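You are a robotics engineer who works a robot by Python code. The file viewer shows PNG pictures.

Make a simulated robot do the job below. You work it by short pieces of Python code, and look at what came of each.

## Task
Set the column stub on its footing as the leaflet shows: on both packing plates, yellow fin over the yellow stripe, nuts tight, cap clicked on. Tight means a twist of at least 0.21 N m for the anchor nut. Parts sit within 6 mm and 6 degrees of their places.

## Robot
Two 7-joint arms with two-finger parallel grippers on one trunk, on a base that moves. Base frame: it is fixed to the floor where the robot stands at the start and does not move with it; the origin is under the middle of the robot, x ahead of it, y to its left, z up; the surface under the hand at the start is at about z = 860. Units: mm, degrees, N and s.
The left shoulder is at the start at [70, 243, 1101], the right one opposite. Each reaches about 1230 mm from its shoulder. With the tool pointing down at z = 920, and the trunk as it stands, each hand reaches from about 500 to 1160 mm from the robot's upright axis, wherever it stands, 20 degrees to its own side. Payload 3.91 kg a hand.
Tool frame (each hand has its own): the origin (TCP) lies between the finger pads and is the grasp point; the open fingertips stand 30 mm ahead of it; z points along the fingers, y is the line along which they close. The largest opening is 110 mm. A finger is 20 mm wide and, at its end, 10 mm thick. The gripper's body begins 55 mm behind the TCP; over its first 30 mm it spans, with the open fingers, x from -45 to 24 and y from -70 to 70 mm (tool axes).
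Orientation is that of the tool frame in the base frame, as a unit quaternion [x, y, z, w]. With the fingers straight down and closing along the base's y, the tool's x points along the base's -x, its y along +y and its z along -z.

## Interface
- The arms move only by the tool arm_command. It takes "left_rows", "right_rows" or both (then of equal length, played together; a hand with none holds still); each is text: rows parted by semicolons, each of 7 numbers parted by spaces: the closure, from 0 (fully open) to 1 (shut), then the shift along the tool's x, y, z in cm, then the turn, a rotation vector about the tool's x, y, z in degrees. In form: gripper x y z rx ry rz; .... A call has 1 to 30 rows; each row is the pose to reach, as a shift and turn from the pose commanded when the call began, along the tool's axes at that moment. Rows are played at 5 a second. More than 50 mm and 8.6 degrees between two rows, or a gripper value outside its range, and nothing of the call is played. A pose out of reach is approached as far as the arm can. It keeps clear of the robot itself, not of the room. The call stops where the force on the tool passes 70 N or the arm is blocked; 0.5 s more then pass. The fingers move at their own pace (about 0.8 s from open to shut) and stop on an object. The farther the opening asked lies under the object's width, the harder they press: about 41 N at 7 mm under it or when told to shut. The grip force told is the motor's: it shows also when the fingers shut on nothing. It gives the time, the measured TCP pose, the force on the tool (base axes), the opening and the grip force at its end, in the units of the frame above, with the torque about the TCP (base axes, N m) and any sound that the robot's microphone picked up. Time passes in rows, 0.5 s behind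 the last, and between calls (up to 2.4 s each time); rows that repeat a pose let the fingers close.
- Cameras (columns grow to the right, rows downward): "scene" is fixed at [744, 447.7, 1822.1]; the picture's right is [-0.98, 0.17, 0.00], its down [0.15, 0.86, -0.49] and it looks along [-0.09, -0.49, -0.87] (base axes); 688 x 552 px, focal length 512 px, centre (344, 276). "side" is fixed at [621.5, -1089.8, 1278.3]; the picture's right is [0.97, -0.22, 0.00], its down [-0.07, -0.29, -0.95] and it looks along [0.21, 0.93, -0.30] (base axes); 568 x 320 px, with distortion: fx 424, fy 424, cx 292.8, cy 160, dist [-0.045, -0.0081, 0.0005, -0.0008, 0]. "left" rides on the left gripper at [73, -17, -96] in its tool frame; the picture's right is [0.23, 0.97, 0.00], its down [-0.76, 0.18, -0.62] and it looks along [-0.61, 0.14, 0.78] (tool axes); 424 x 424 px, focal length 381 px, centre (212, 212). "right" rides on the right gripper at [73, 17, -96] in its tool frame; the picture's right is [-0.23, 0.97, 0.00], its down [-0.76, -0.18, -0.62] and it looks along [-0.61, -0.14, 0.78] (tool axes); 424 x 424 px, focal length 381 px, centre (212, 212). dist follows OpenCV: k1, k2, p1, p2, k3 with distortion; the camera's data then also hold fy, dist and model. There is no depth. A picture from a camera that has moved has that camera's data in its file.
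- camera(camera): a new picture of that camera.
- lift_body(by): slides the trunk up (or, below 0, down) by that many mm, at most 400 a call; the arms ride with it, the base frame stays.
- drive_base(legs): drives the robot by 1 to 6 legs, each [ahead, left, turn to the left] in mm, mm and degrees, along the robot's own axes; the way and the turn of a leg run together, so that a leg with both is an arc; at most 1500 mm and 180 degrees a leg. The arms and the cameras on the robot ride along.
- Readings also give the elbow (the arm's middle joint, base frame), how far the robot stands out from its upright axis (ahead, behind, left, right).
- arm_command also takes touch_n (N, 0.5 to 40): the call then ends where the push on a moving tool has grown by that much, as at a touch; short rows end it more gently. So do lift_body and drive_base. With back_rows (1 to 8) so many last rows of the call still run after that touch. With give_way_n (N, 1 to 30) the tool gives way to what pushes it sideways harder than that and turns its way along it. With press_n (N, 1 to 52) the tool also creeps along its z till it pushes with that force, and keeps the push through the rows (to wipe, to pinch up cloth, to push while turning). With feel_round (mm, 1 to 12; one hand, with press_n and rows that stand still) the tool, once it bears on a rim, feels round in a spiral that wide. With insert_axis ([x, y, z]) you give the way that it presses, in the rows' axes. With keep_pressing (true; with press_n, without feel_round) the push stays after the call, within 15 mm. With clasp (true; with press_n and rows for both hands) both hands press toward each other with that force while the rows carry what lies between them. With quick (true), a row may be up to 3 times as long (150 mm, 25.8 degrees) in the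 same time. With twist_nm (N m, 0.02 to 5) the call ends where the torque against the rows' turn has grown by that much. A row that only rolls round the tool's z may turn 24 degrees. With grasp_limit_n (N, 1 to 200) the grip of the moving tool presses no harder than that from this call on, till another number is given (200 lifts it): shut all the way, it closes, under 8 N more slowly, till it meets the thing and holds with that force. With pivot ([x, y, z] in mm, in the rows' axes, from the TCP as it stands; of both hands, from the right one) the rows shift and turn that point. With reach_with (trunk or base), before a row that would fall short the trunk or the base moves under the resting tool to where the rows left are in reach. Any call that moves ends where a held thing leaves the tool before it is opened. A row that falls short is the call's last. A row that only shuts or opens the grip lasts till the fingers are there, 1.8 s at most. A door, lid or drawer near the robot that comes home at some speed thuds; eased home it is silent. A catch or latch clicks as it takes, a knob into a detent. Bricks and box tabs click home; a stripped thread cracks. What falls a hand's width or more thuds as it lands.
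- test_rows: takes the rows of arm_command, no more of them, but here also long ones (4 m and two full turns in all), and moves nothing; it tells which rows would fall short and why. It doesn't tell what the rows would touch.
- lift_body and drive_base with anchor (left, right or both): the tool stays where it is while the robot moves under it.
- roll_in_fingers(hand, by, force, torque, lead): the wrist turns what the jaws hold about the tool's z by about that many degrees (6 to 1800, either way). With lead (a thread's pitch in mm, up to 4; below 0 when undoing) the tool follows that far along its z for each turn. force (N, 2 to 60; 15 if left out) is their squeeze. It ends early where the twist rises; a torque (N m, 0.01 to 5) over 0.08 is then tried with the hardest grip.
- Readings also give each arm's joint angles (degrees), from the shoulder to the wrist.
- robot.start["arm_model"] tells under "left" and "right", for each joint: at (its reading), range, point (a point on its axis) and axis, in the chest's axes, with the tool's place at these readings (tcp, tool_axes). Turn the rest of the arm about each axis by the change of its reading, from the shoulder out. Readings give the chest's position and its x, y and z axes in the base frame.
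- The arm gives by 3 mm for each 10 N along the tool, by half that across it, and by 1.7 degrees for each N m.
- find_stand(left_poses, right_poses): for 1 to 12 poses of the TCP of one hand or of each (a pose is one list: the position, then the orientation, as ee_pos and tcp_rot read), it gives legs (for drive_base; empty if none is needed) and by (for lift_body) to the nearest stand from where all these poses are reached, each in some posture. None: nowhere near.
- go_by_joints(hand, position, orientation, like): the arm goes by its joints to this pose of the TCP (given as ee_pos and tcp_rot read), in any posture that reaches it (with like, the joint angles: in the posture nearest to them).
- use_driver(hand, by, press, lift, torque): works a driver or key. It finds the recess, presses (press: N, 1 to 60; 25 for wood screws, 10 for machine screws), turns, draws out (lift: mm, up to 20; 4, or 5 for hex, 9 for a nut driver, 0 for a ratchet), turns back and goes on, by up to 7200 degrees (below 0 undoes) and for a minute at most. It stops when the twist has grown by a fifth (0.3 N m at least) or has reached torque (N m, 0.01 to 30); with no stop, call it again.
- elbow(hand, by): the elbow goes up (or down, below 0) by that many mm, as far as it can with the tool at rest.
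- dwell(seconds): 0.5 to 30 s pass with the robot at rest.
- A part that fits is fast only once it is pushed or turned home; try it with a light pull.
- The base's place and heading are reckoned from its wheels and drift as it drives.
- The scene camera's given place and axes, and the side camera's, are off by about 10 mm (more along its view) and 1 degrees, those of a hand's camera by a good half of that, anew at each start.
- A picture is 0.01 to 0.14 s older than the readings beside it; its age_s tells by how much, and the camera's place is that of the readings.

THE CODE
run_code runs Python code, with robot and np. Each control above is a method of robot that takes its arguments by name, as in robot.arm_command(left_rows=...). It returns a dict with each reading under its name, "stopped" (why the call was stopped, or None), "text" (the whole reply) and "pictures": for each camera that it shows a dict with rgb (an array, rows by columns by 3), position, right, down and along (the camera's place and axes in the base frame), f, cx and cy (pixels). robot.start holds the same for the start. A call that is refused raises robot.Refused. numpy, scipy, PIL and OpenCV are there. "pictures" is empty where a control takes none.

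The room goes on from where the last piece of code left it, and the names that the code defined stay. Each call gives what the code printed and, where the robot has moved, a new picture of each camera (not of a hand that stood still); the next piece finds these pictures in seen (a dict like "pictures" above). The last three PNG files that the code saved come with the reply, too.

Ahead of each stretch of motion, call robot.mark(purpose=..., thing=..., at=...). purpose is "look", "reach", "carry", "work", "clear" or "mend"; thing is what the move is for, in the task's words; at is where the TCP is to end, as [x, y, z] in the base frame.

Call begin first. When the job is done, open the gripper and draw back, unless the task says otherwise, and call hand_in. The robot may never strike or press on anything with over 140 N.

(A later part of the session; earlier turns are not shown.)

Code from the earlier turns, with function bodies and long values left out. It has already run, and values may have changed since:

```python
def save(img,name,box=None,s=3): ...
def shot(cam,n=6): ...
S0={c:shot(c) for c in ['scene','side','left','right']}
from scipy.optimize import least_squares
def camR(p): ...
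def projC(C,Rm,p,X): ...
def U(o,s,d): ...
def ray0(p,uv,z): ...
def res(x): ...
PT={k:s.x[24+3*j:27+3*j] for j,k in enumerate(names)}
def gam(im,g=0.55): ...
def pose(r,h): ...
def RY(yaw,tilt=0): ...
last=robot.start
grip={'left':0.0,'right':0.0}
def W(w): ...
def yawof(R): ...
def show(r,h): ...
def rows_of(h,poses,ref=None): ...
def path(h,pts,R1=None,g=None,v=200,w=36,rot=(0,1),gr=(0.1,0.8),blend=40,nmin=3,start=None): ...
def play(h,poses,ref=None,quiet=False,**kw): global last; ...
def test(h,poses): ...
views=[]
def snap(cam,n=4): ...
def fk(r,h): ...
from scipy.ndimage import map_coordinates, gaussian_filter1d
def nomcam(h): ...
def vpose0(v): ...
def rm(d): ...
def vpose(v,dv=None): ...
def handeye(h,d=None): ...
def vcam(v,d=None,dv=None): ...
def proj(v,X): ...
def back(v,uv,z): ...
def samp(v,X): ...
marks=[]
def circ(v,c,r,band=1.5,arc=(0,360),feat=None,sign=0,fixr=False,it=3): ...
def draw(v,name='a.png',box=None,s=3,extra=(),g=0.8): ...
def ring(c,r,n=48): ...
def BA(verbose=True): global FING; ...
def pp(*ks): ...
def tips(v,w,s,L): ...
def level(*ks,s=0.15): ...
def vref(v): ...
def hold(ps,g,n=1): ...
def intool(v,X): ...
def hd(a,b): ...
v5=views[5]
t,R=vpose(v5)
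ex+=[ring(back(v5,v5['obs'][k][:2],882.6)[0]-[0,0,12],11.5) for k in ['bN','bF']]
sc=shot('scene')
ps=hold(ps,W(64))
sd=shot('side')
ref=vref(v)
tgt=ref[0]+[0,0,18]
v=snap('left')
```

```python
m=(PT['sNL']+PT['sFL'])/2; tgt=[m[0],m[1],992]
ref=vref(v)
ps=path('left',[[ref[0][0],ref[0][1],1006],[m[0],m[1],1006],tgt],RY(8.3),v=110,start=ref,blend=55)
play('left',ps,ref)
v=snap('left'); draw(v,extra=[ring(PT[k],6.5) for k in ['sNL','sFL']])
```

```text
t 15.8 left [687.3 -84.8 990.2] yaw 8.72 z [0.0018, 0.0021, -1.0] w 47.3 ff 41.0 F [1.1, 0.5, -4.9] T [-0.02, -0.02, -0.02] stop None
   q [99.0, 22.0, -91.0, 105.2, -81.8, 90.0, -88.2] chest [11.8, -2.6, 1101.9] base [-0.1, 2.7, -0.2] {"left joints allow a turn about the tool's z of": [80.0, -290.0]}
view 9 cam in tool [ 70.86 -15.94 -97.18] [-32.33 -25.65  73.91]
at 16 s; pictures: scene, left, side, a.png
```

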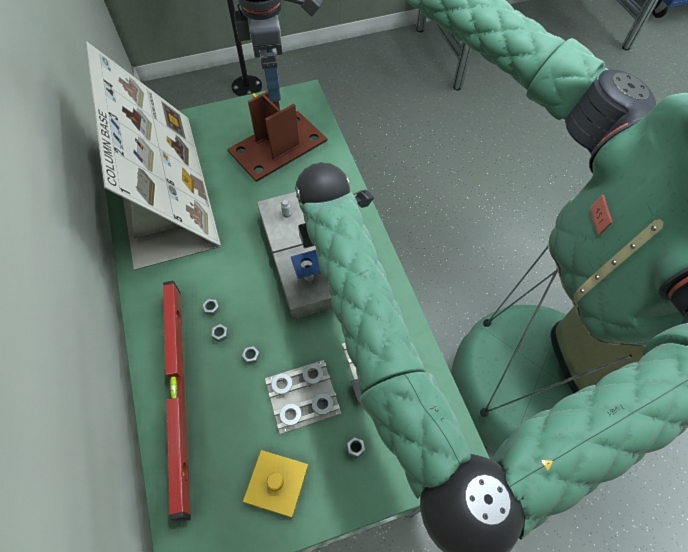

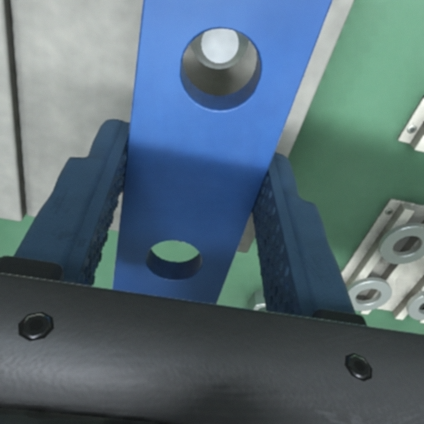

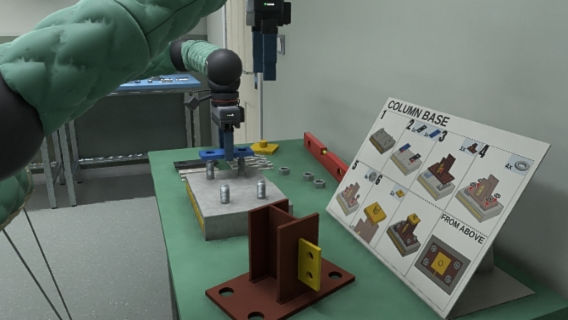

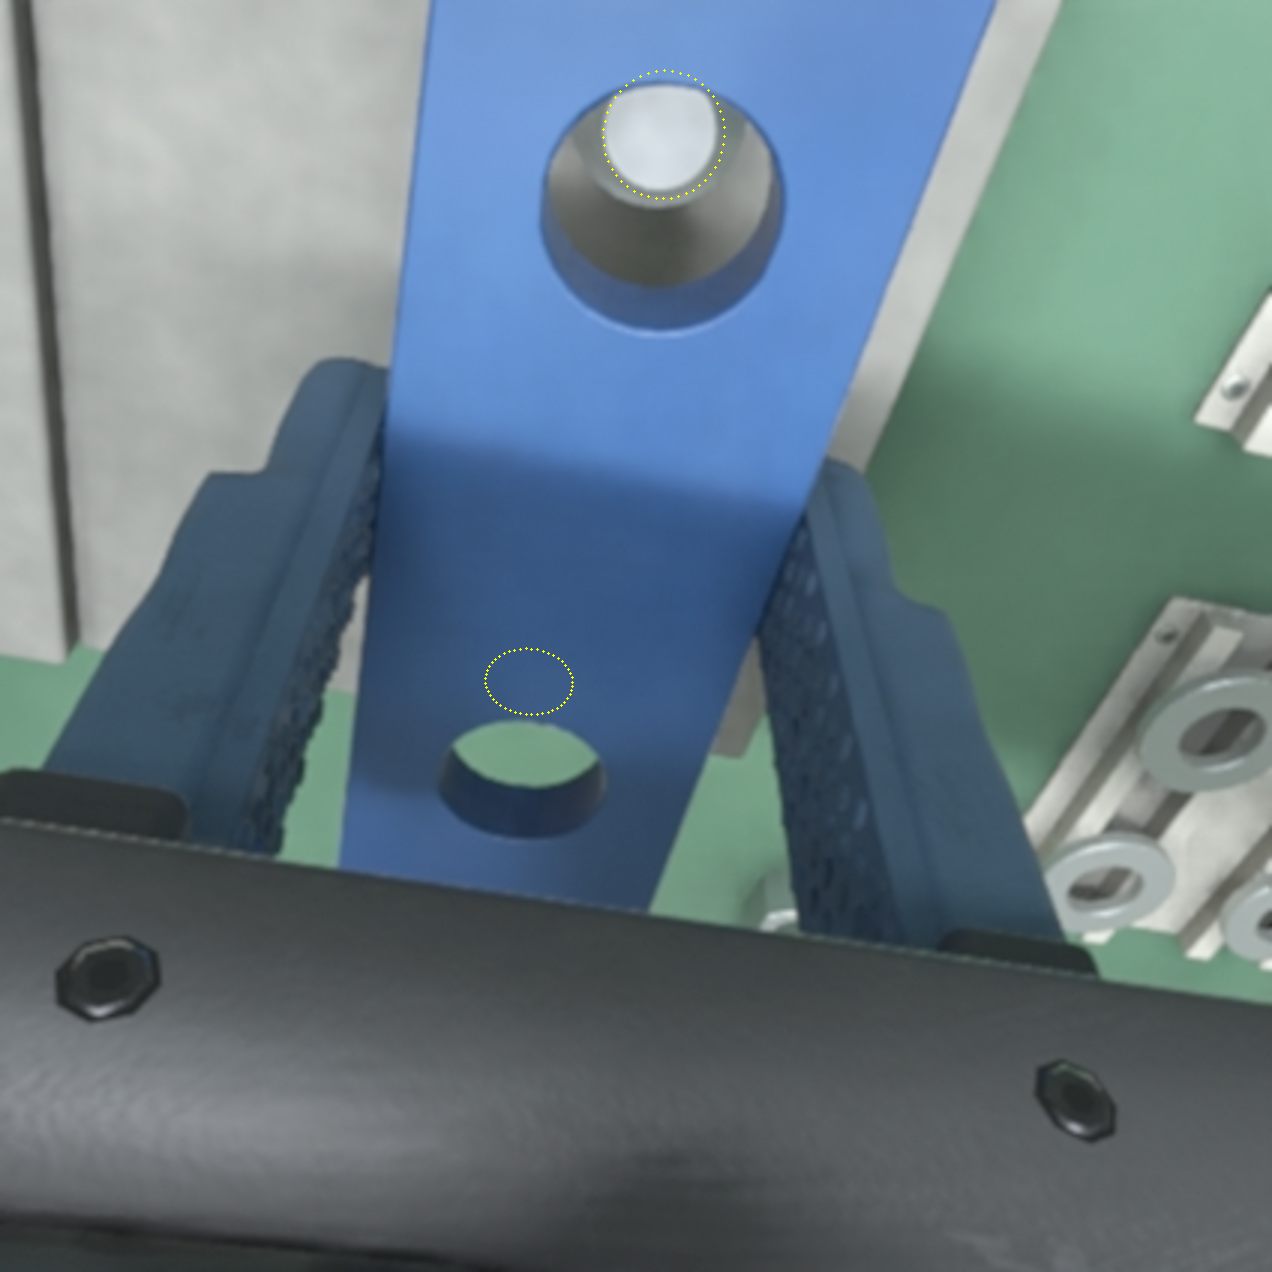

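```python
marks.clear()
c,rr,e,n=circ(v,PT['sNL'],6,feat=[1,1,1],sign=-1,arc=(-125,125)); print(c,rr,e,n)
v['obs']=U((0,0),3,dict(fFL=(742,757),fmid=(65,664),rk1=(1171,597),wFR=(1110,885))); v['obs']['sNL']=(*proj(v,c)[0],0.3)
views[7]['obs']['kcFL']=(1138/3,927/3); views[8]['obs']['kcFL']=(1108/3,840/3)
BA(); pp('sNL','sFL','sNR','sFR','fFL','fmid','kN','kF')
def held_holes(v,zt,feat,sign,arcs=((0,360),(0,360))):
    t,R=vpose(v); out=[]
    for x,arc in zip((40,-40),arcs):
        c,rr,e,n=circ(v,t+R@[x,0,zt],11.5,band=2,feat=feat,sign=sign,arc=arc); out.append(c); print(c,rr,e,n,intool(v,c))
    print(hd(*out)); return out
H=held_holes(v,15.2,[-1,0,1],1)
print(hd(PT['sNL'],PT['sFL']),vpose(v)[0],vpose(v)[1][:,2].round(4).tolist())
print('edge',hd(*back(v,np.array([(1063,0),(742,757)])/3,PT['fFL'][2])),hd(*back(v,np.array([(14,0),(65,664)])/3,PT['fmid'][2])))
draw(v)
```

```text
[647.08 -90.88 956.91] 5.9975101637866945 0.05808534662937603 63
cost 40.8 dof 180 fing [ 9.39  0.44 29.97] bad []
scene [ 5.24 -3.65  3.64 -0.25  0.1  -0.32] [4.11 2.78 3.15 0.18 0.23 0.11]
side [ 1.5  -6.73  4.28 -0.87 -0.66  0.04] [2.44 3.38 3.02 0.14 0.16 0.12]
left [ 1.08  5.7   0.41 -0.23  0.09 -0.13] [0.6  0.39 0.97 0.12 0.14 0.1 ]
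right [-3.38  5.47  7.99 -0.28  0.16  0.02] [0.59 0.61 0.86 0.18 0.19 0.15]
sNL [647.66 -90.48 956.44] +- [0.69 0.47 1.31]
sFL [726.36 -79.27 956.41] +- [1.09 1.28 1.31]
sNR [ 671.88 -259.83  956.42] +- [1.12 1.47 1.31]
sFR [ 750.54 -248.09  956.42] +- [0.94 0.73 1.31]
fFL [772.94 -17.48 906.47] +- [0.93 0.51 1.22]
fmid [ 791.96 -155.71  914.03] +- [1.08 0.66 1.33]
kN [572.9  145.77 876.03] +- [0.67 0.64 1.15]
kF [651.61 157.12 876.03] +- [0.77 0.63 1.14]
[649.86 -89.82 975.81] 11.531140275609257 0.03269603169081403 90 [38.98  0.05 15.2 ]
[728.41 -77.88 975.88] 11.669498080553288 0.10646069735348895 90 [-40.47   0.06  15.2 ]
(np.float64(8.647433826382388), np.float64(79.45400892379266))
(np.float64(8.103396528245025), np.float64(79.49414087706145)) [688.4  -84.05 991.05] [0.0005, 0.0025, -1.0]
edge (np.float64(8.012397160179539), np.float64(152.06396740325)) (np.float64(7.696714395187406), np.float64(118.8850908185117))
at 16 s; pictures: a.png
```

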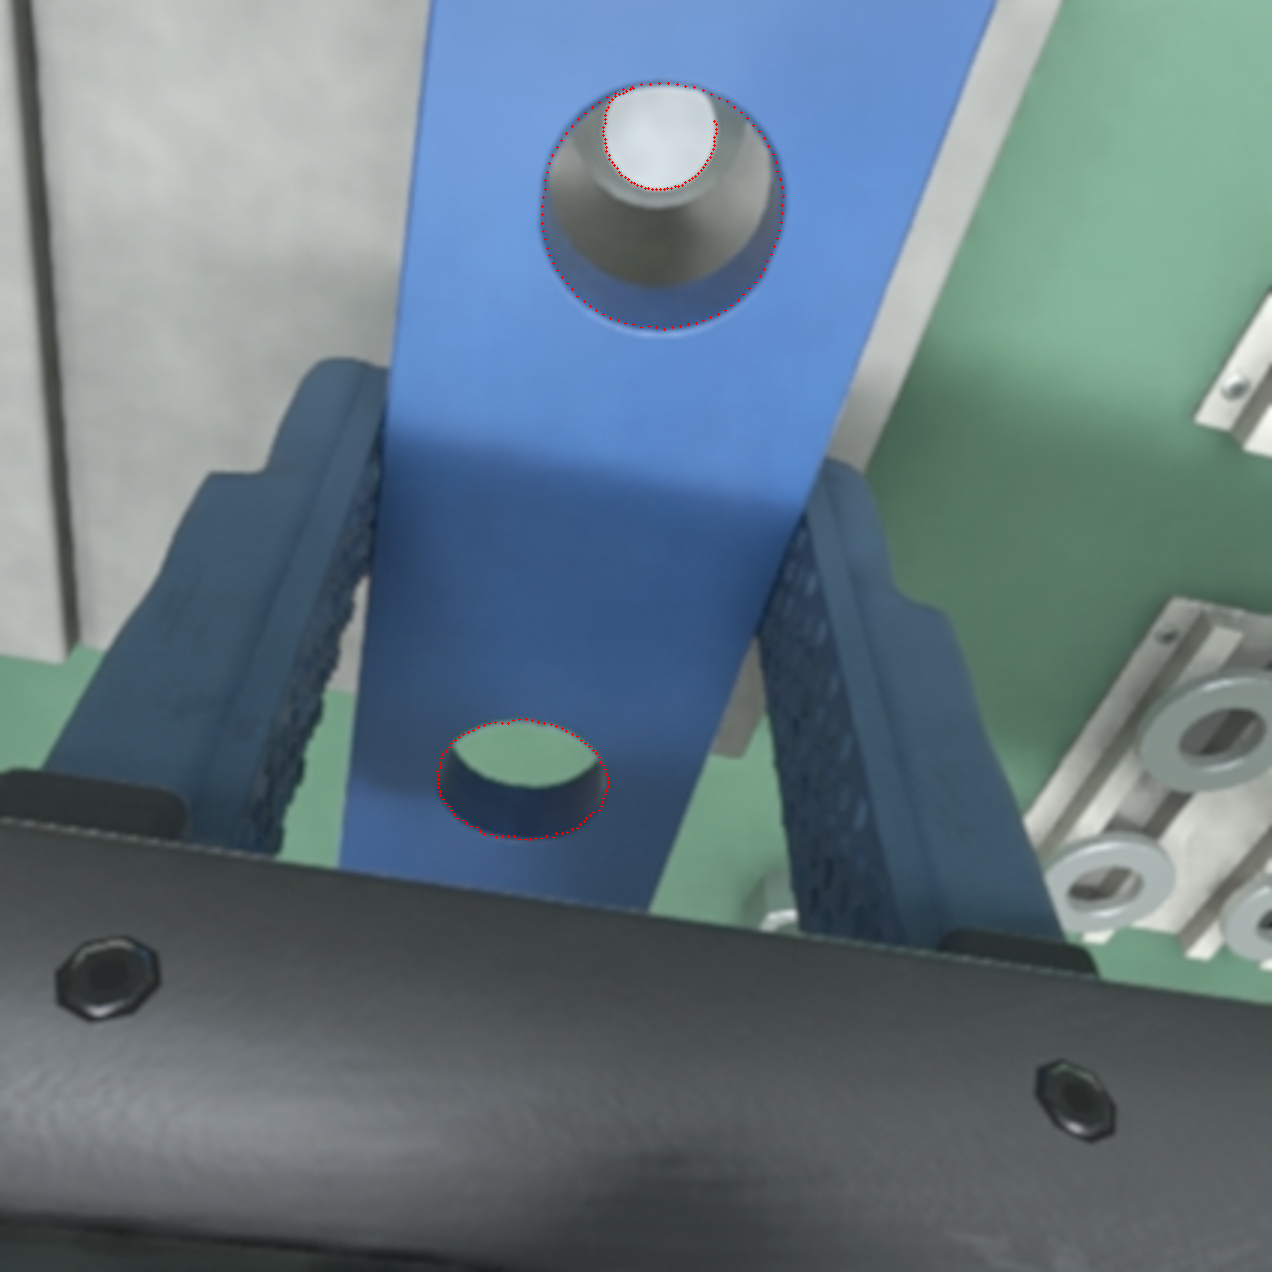

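```python
ref=vref(v); d=(PT['sNL']+PT['sFL'])/2-(H[0]+H[1])/2; xy=ref[0][:2]+d[:2]
tgt=[*xy,932]
robot.mark(purpose='carry',thing='blue packing plate',at=[*map(float,xy),936])
ps=path('left',[[*xy,985],tgt],RY(8.15),v=25,start=ref,blend=3,rot=(0,0.25))
play('left',ps,ref,touch_n=7)
v=snap('left'); draw(v,extra=[ring(PT[k],6) for k in ['sNL','sFL']])
```

```text
t 19.3 left [685.5 -85.9 939.9] yaw 8.26 z [-0.0041, 0.0017, -1.0] w 47.3 ff 40.8 F [-0.1, -0.8, -5.1] T [-0.04, -0.03, 0.04] stop stopped in row 15 (left hand): the force on the tool changed by as much as was asked; the commanded pose now lies on the row's line, as far along as the tool got
   q [95.9, 21.9, -92.9, 105.9, -85.3, 87.7, -88.0] chest [11.8, -2.6, 1101.7] base [-0.1, 2.7, -0.2] {"left joints allow a turn about the tool's z of": [80.0, -260.0], 'stopped in row 15 (left hand)': "the force on the tool changed by as much as was asked; the commanded pose now lies on the row's line, as far along as the tool got"}
view 10 cam in tool [ 72.75 -15.95 -96.86] [-32.52 -26.    73.91]
at 19 s; pictures: scene, left, side, a.png
```

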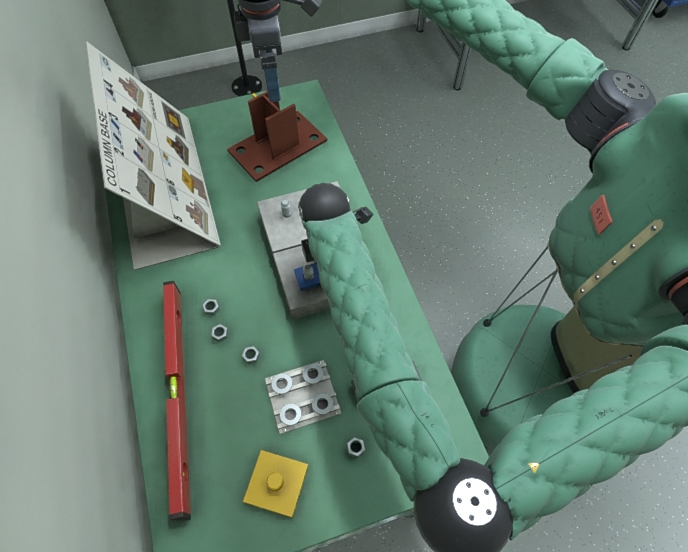

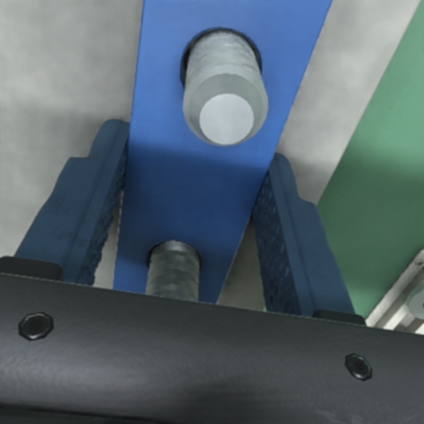

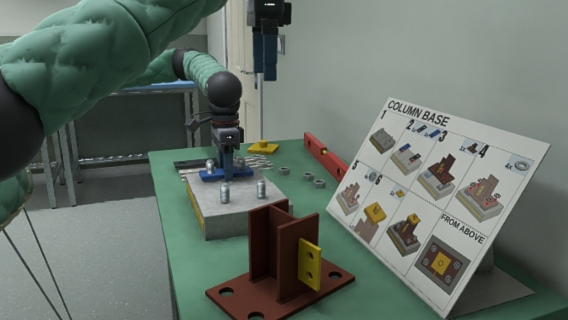

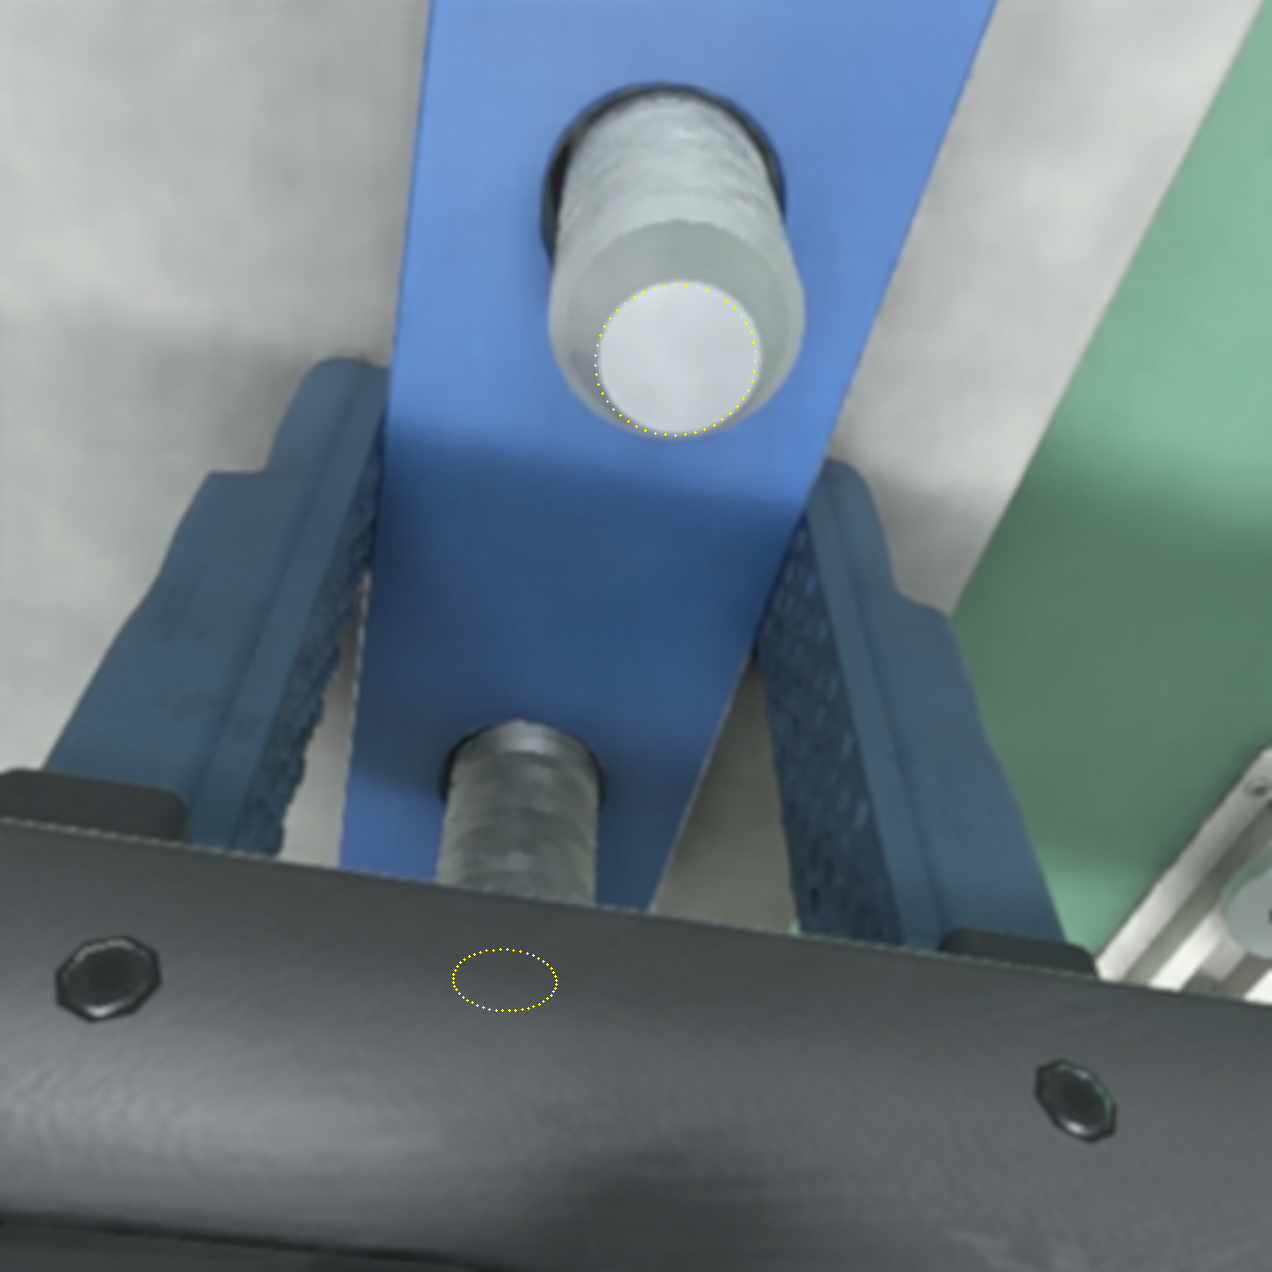

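```python
marks.clear()
c,rr,e,n=circ(v,PT['sNL'],6,feat=[1,1,1],sign=-1); print(c,rr,e,n); v['obs']['sNL']=(*proj(v,c)[0],0.3)
ref=vref(v); print(ref[0])
robot.mark(purpose='clear',thing='blue packing plate',at=(ref[0]-[0,0,2]).tolist())
p1=ref[0]-[0,0,2]
play('left',[(p1,ref[1],1.0),(p1,ref[1],W(48)),(p1,ref[1],W(62))],ref)
v=snap('left'); draw(v,'b.png',s=2)
ref=vref(v); m=(PT['kN']+PT['kF'])/2; yk=hd(PT['kN'],PT['kF'])[0]; print(m,yk)
tgt=[m[0],m[1],935]
robot.mark(purpose='reach',thing='black packing plate',at=[float(m[0]),float(m[1]),896])
ps=path('left',[[*ref[0][:2],1010],[m[0],m[1],1000],tgt],RY(yk),W(64),v=190,start=ref,blend=45)
play('left',ps,ref)
v=snap('left'); draw(v,extra=[ring(PT[k],11.5) for k in ['kN','kF']])
```

```text
[647.34 -90.27 956.44] 6.072082226577724 0.025321652837899666 90
[685.61 -85.54 940.46]
t 19.9 left [685.6 -85.9 939.8] yaw 8.15 z [-0.002, -0.0001, -1.0] w 61.6 ff 0.0 F [-2.2, -1.4, 7.2] T [0.11, -0.01, 0.03] stop None
   q [95.8, 21.9, -92.9, 105.9, -85.5, 87.7, -88.1] chest [10.3, -2.8, 1101.7] base [-0.1, 2.7, -0.2] {'left_mean force': [-0.18, -1.69, 5.17], 'right_mean force': [0.19, 0.01, 0.05], "left joints allow a turn about the tool's z of": [80.0, -260.0]}
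view 11 cam in tool [ 72.71 -16.07 -96.96] [-32.57 -25.92  73.85]
[612.25 151.45 876.03] 8.199982745448157
t 23.1 left [612.1 152.7 929.4] yaw 8.14 z [-0.0017, -0.0041, -1.0] w 64.3 ff 0.0 F [0.2, 0.5, 0.6] T [0.04, 0.01, -0.06] stop None
   q [95.4, 49.5, -93.1, 125.9, -86.9, 88.3, -95.6] chest [9.8, -0.4, 1100.0] base [-0.1, 2.7, -0.2] {"left joints allow a turn about the tool's z of": [70.0, -270.0]}
view 12 cam in tool [ 72.15 -17.36 -96.77] [-32.4  -25.86  73.76]
at 23 s; pictures: scene, left, side, b.png, a.png
```

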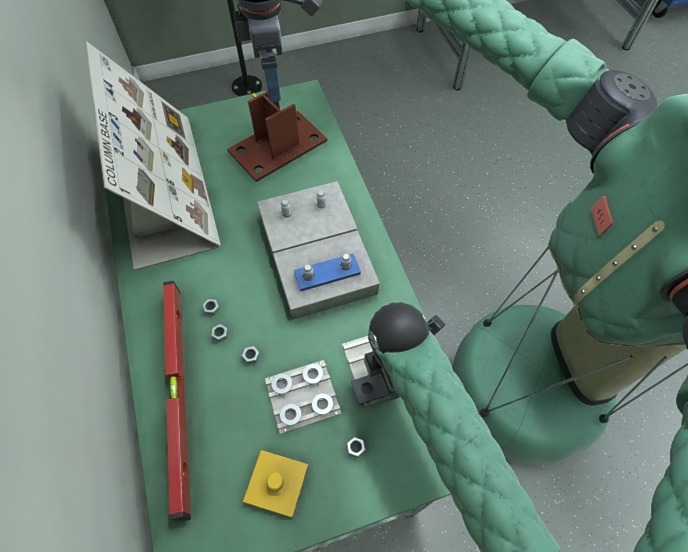

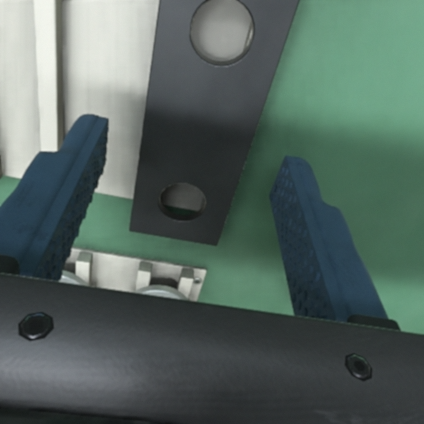

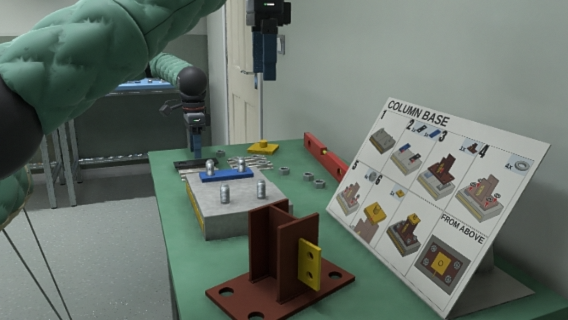

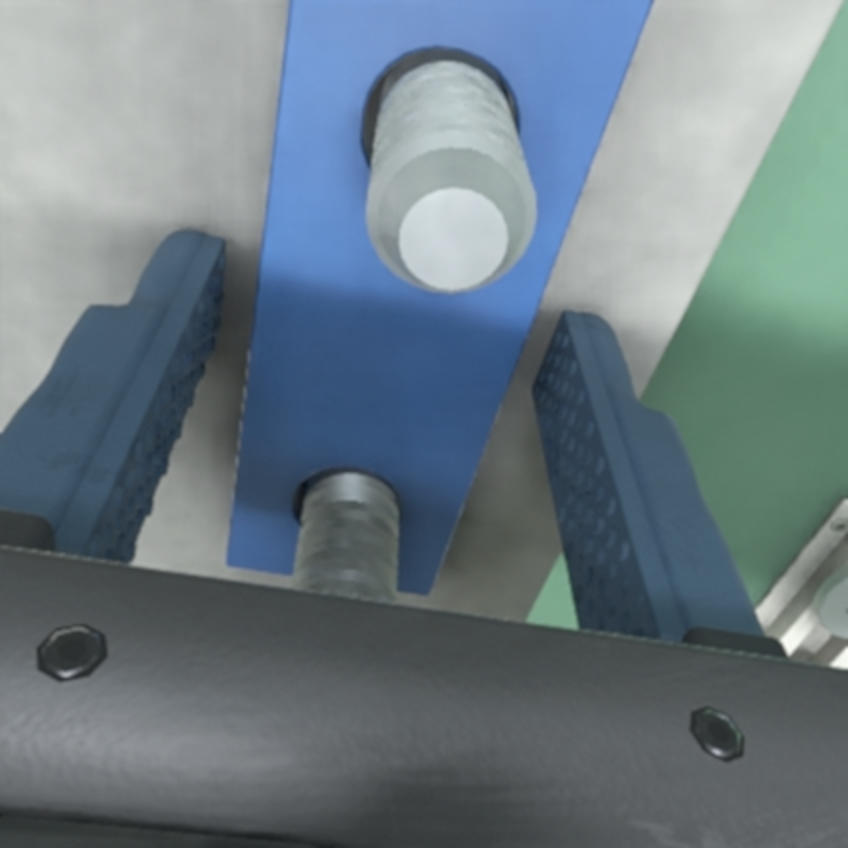

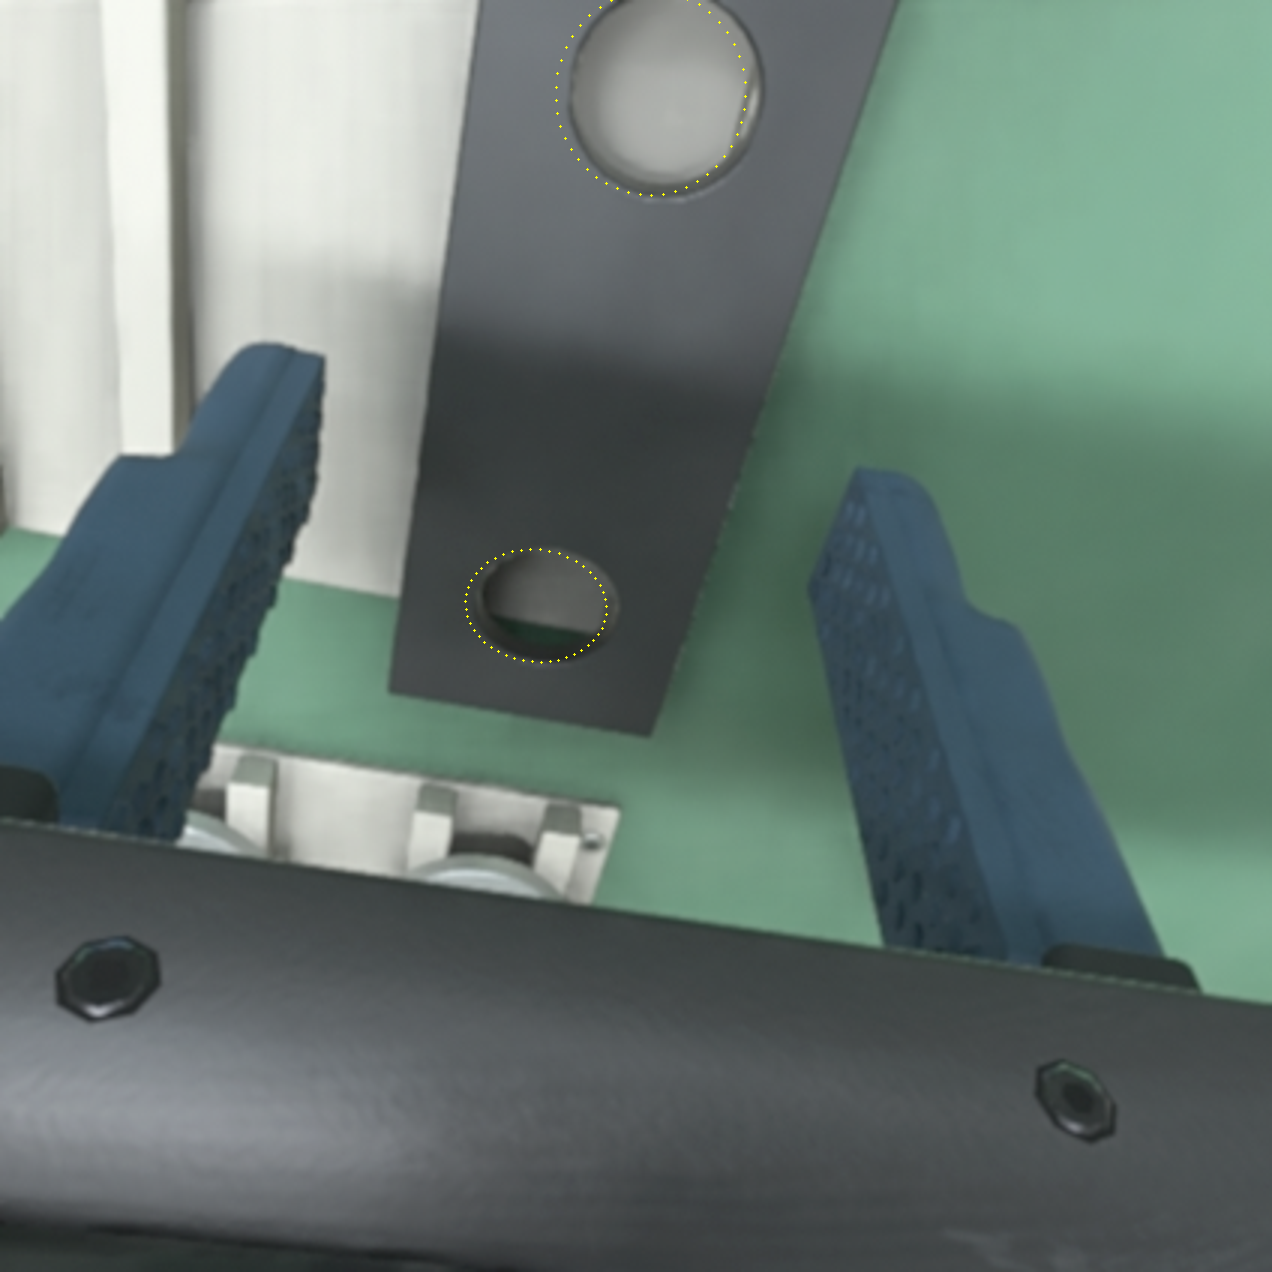

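```python
def line(v,A,B,band=2,feat=None,sign=0,n=30):
    A,B=np.array(A,float),np.array(B,float); d=(B-A)/np.linalg.norm(B-A); nr=np.array([-d[1],d[0],0]); nr/=np.linalg.norm(nr)
    u=np.linspace(0,1,n); s=np.linspace(-band,band,81); P=A+(B-A)*u[:,None]
    I=samp(v,P[:,None]+nr*s[None,:,None])
    if feat is not None: I=(I@np.array(feat,float))[...,None]
    g=gaussian_filter1d(I,3,axis=1,order=1,mode='nearest'); g=np.linalg.norm(g,axis=2) if sign==0 else sign*g.mean(2)
    ok=np.isfinite(g).all(1); j=np.nan_to_num(g).argmax(1); ok&=(j>1)&(j<79)
    f=least_squares(lambda x:x[0]*(1-u[ok])+x[1]*u[ok]-s[j][ok],[np.median(s[j][ok])]*2,loss='cauchy',f_scale=0.15)
    marks.append((id(v),proj(v,(P+nr*s[j][:,None])[ok])))
    return A+nr*f.x[0],B+nr*f.x[1]
for i in (9,10,11):
    w_=views[i]; t,R=vpose(w_); E=[intool(w_,line(w_,t+R@[45,s*23.5,15.2],t+R@[15,s*23.5,15.2],feat=[-1,0,1])) for s in (1,-1)]
    wd=(E[0]-E[1])[:,1]; print(i,t,wd,'depth if 48:',(15.2+95.5)*48/wd.mean()-95.5)
marks.clear()
for k in ['kN','kF']:
    c,rr,e,n=circ(v,PT[k]+[0,1.7,0],11.6,band=1.2); print(k,c,rr,e,n)
v['obs']=U((0,0),3,dict(kcFR=(388,692),kcFL=(652,738),kN=(667,97),kF=(546,609)))
tips(v,64.2,3,[(1,1,855,467),(-1,1,807,587),(1,-1,326,356)])
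BA(); pp('kN','kF','kcFR','kcFL','fFL','fNL','fmid','sNL','bN')
t,R=vpose(v); zt=t[2]-PT['kN'][2]
for s in (1,-1):
    L=line(v,t+R@[45,s*24,zt],t+R@[-55,s*24,zt],band=3); print(L,hd(*L))
draw(v)
```

```text
9 [688.4  -84.05 991.05] [47.24 47.29] depth if 48: 16.920559883076052
10 [685.61 -85.54 940.46] [47.27 47.24] depth if 48: 16.943234054880207
11 [685.69 -85.5  940.4 ] [45.43 45.52] depth if 48: 21.341207691651206
kN [572.41 147.28 876.03] 11.740025542727864 0.11966788931645311 73
kF [650.89 159.07 876.03] 11.488522159189275 0.17452549404524564 88
cost 47.1 dof 196 fing [ 9.45  0.71 29.98] bad [((6, 'kcFR'), np.float64(-3.1))]
scene [ 5.13 -2.87  4.64 -0.26  0.12 -0.31] [4.1  2.75 3.1  0.18 0.23 0.11]
side [ 1.33 -7.46  4.55 -0.86 -0.66  0.05] [2.41 3.31 2.97 0.13 0.16 0.12]
left [ 1.3   5.4  -0.2  -0.3   0.14 -0.19] [0.56 0.37 0.91 0.12 0.14 0.1 ]
right [-3.05  5.64  7.46 -0.26  0.16  0.03] [0.56 0.59 0.79 0.18 0.19 0.14]
kN [572.2  146.57 876.17] +- [0.58 0.5  1.07]
kF [651.33 157.76 876.2 ] +- [0.69 0.53 1.07]
kcFR [678.47 138.34 876.26] +- [0.75 0.54 1.07]
kcFL [671.97 184.97 876.21] +- [0.72 0.6  1.06]
fFL [772.68 -17.25 906.73] +- [0.87 0.48 1.14]
fNL [585.38 -45.07 906.76] +- [1.02 1.28 1.16]
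fmid [ 791.75 -155.63  914.21] +- [1.03 0.59 1.26]
sNL [647.36 -90.48 956.63] +- [0.62 0.39 1.22]
bN [587.2   69.81 882.37] +- [0.56 0.4  1.16]
(array([564.67, 169.65, 876.15]), array([663.7 , 183.55, 875.93])) (np.float64(7.9885951276674), np.float64(100.00033283747402))
(array([571.46, 122.47, 876.4 ]), array([670.41, 136.89, 876.17])) (np.float64(8.288907687462494), np.float64(99.9999062282986))
at 23 s; pictures: a.png
```

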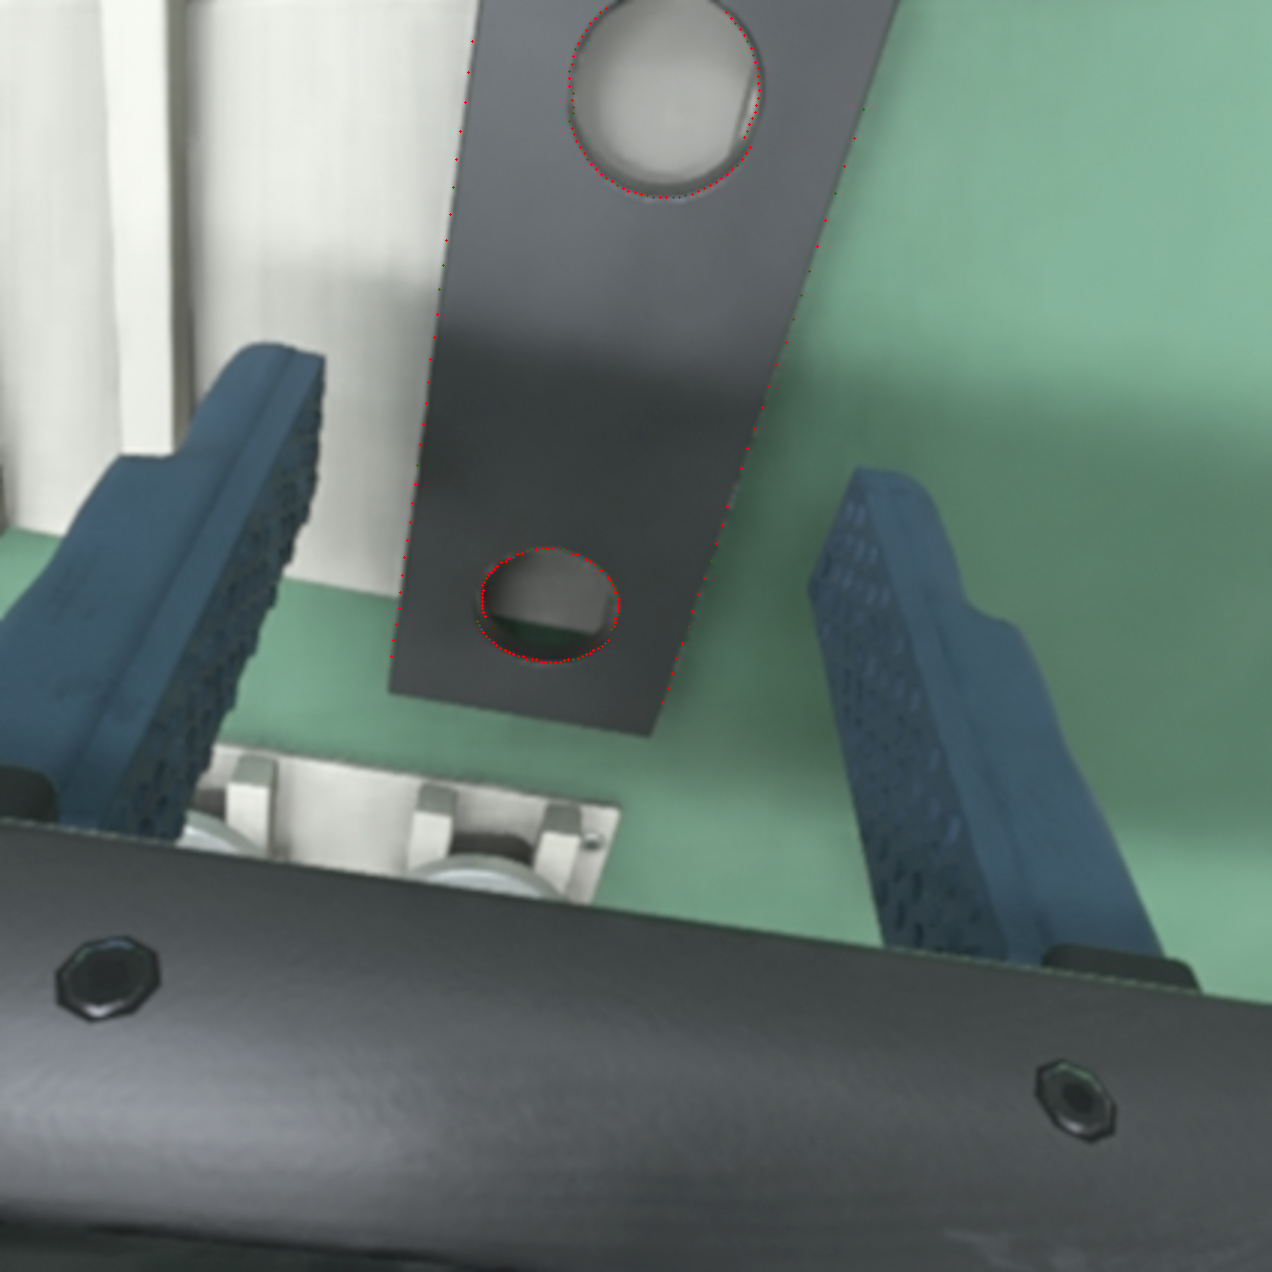

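```python
ref=vref(v); m=(PT['kN']+PT['kF'])/2; tgt=[float(m[0]),float(m[1])+0.2,896.3]
robot.mark(purpose='reach',thing='black packing plate',at=tgt)
ps=path('left',[tgt],RY(8.1),W(60),v=70,start=ref)
play('left',hold(hold(ps,W(56)),1.0),ref)
v=snap('left'); draw(v,'b.png',s=2)
if abs(last['left_gripper_width']-47.5)<2 and last['left_force'][2]<8:
    ref=vref(v)
    robot.mark(purpose='carry',thing='black packing plate',at=[711,-254,948])
    play('left',path('left',[ref[0]+[0,0,20]],v=35,start=ref),ref)
    v=snap('left'); draw(v,s=2)
```

```text
t 25.5 left [610.4 153.3 895.7] yaw 8.15 z [0.0057, 0.0044, -1.0] w 47.4 ff 40.9 F [-0.7, 0.7, 0.9] T [-0.11, 0.07, -0.05] stop None
   q [92.9, 49.5, -94.5, 126.3, -90.7, 87.0, -95.1] chest [9.7, -0.3, 1100.1] base [-0.1, 2.7, -0.2] {'left_mean force': [-0.25, 0.25, 0.29], 'right_mean force': [0.18, -0.07, 0.04], "left joints allow a turn about the tool's z of": [70.0, -260.0]}
view 13 cam in tool [ 70.96 -17.6  -96.01] [-32.47 -25.79  73.76]
t 26.6 left [610.7 154.3 915.2] yaw 8.15 z [0.0036, 0.0063, -1.0] w 47.4 ff 41.4 F [-0.1, 0.1, -2.2] T [0.02, -0.03, 0.02] stop None
   q [94.1, 49.7, -93.3, 126.3, -88.8, 88.4, -95.3] chest [9.9, -0.4, 1100.0] base [-0.1, 2.7, -0.2] {"left joints allow a turn about the tool's z of": [70.0, -260.0]}
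view 14 cam in tool [ 72.51 -16.39 -96.62] [-32.44 -25.79  73.85]
at 27 s; pictures: scene, left, side, b.png, a.png
```

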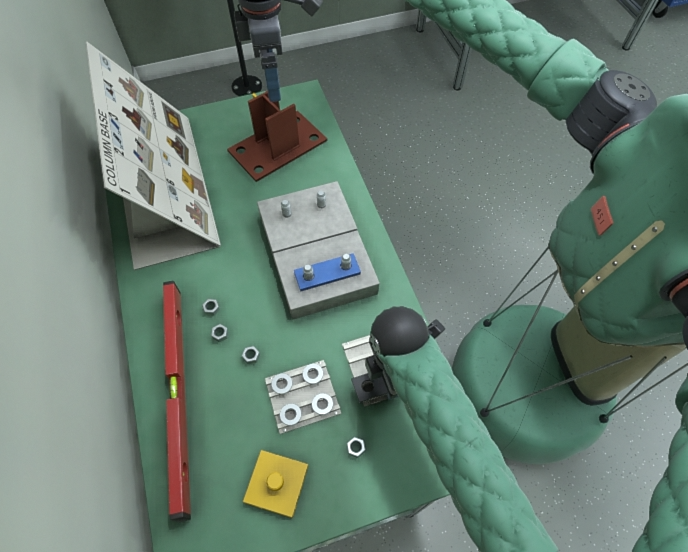

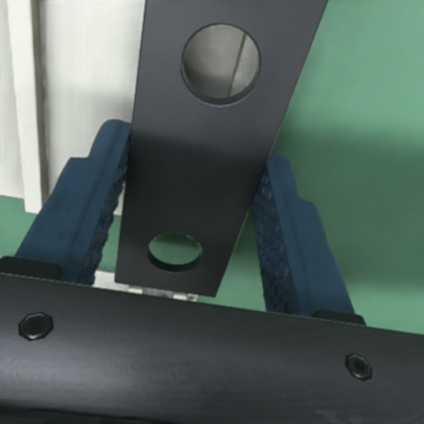

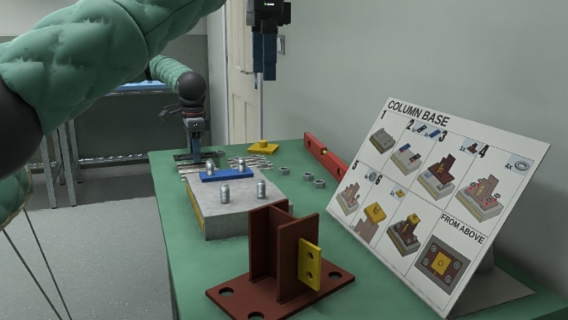

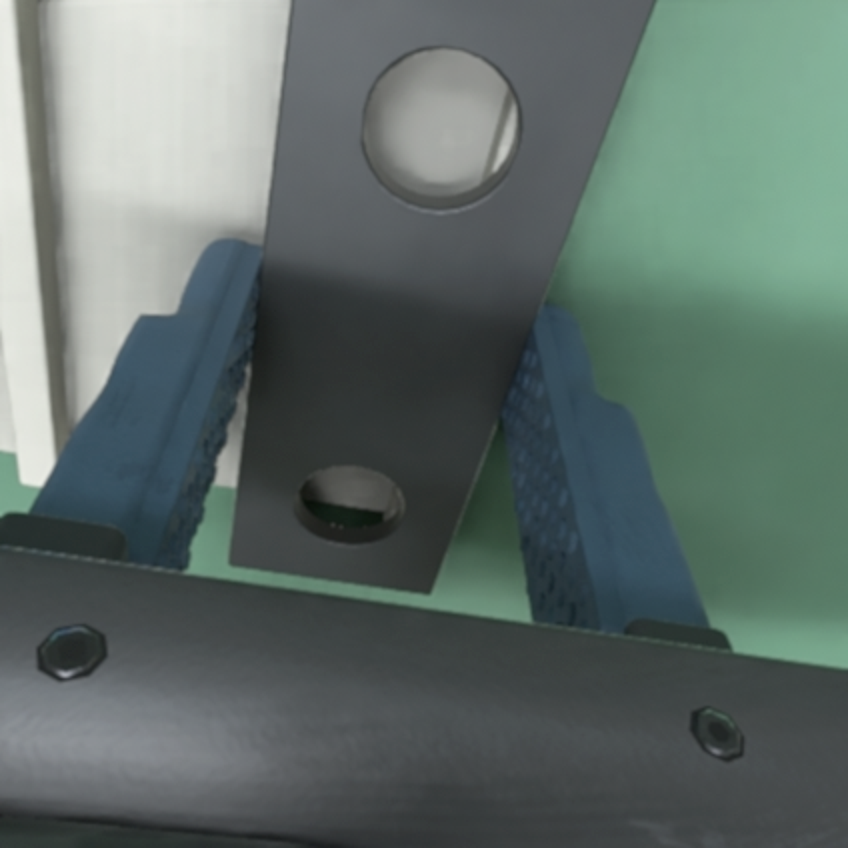

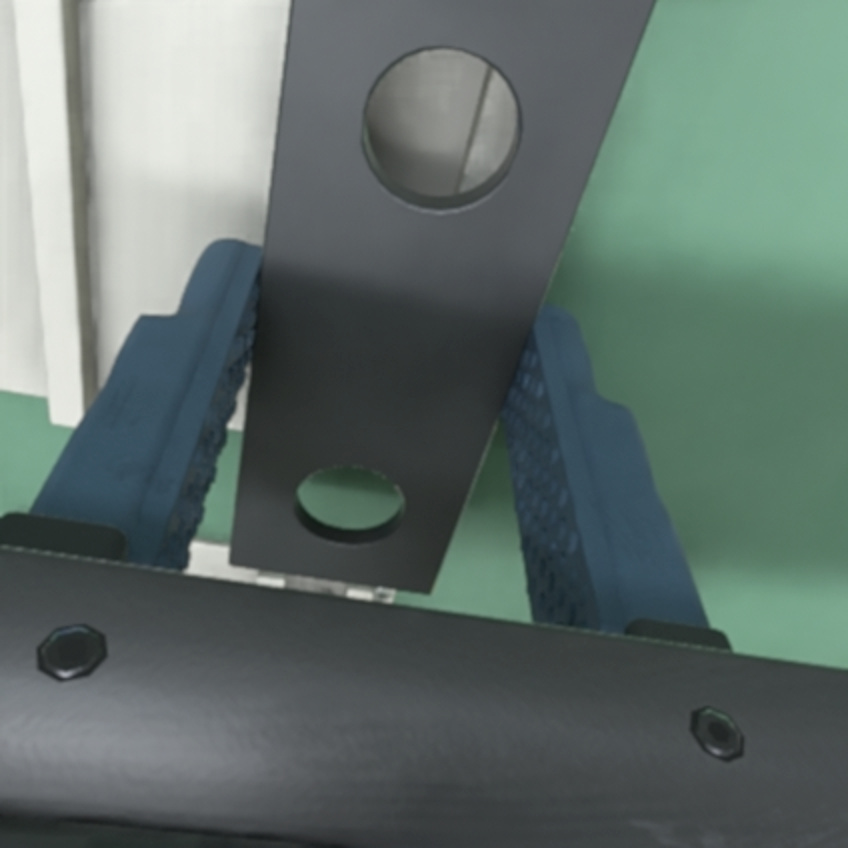

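```python
def play2(pl,pr,refl=None,refr=None,**kw):
    global last
    n=max(len(pl),len(pr)); pl=pl+[pl[-1]]*(n-len(pl)); pr=pr+[pr[-1]]*(n-len(pr))
    for i in range(0,n,30):
        last=robot.arm_command(left_rows=rows_of('left',pl[i:i+30],refl if i==0 else pl[i-1][:2]),right_rows=rows_of('right',pr[i:i+30],refr if i==0 else pr[i-1][:2]),**kw)
        grip['left']=pl[i:i+30][-1][2]; grip['right']=pr[i:i+30][-1][2]
        if last['stopped']: break
    show(last,'left'); show(last,'right')
pp('h1','h2','h3','t1','t2','t3'); cc=(PT['h1']+PT['h3'])/2; print(cc,hd(PT['h3'],PT['h2']))
ref=vref(v); m=(PT['sNR']+PT['sFR'])/2-[1,0.1,0]
pl=path('left',[[*ref[0][:2],1012],[m[0],m[1],1012],[m[0],m[1],992]],RY(8.2),v=140,start=ref,blend=55)
pr=path('right',[[cc[0],cc[1],1190],[cc[0],cc[1],1085]],RY(-61.3),W(44),v=110,blend=70)
print(len(pl),len(pr)); test('left',pl); test('right',pr)
robot.mark(purpose='carry',thing='black packing plate',at=[float(m[0]),float(m[1]),947])
play2(pl,pr,ref)
v=snap('left'); draw(v,extra=[ring(PT[k],6) for k in ['sNR','sFR']])
vr=snap('right'); draw(vr,'b.png',extra=[ring(PT[k],11.5) for k in ['h1','h2','h3']]+[PT[k] for k in ['t1','t2','t3']])
```

```text
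h1 [ 839.63 -499.65  869.81] +- [1.37 1.41 1.54]
h2 [ 801.19 -429.77  869.79] +- [1.28 1.18 1.55]
h3 [ 652.88 -509.82  869.81] +- [1.35 1.92 1.55]
t1 [ 799.64 -520.79  999.41] +- [1.17 1.37 1.44]
t2 [ 762.02 -452.99  999.39] +- [1.02 1.02 1.44]
t3 [ 693.23 -489.59  999.38] +- [1.27 1.86 1.44]
[ 746.25 -504.73  869.81] (np.float64(28.35739880177066), np.float64(168.53214028436594))
25 15
left hand would fall short: row 23, 24, 25 (row 23: the arm would meet the other arm; short by 6.0 mm and 0.0 degrees; the last pose is in reach with the trunk moved by 50.0 mm; with reach_with the robot looks for a place from which the rows are in reach)
every row is in reach
t 32.7 left [ 709.2 -255.6  994.5] yaw 8.02 z [0.0, 0.0, -1.0] w 47.4 ff 40.9 F [-0.8, 0.2, -2.1] T [0.0, -0.01, -0.01] stop None
   q [98.8, 3.9, -90.6, 87.5, -81.7, 90.0, -88.3] chest [10.3, -5.3, 1100.6] base [-0.1, 2.7, -0.2] {"left joints allow a turn about the tool's z of": [80.0, -290.0], "right joints allow a turn about the tool's z of": [260.0, -80.0]}
t 32.7 right [ 745.1 -502.1 1087.9] yaw -61.18 z [0.0003, 0.0045, -1.0] w 44.2 ff 0.0 F [0.1, 0.1, -1.6] T [-0.01, -0.01, 0.0] stop None
   q [111.4, 67.1, -97.4, 98.9, -80.2, 100.5, -86.7] chest [10.3, -5.3, 1100.6] base [-0.1, 2.7, -0.2] {"left joints allow a turn about the tool's z of": [80.0, -290.0], "right joints allow a turn about the tool's z of": [260.0, -80.0]}
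view 15 cam in tool [ 70.68 -16.39 -96.8 ] [-32.4  -25.85  73.62]
view 16 cam in tool [ 73.82  15.66 -95.59] [-27.41 -34.6   98.7 ]
at 33 s; pictures: scene, right, left, side, a.png, b.png
```

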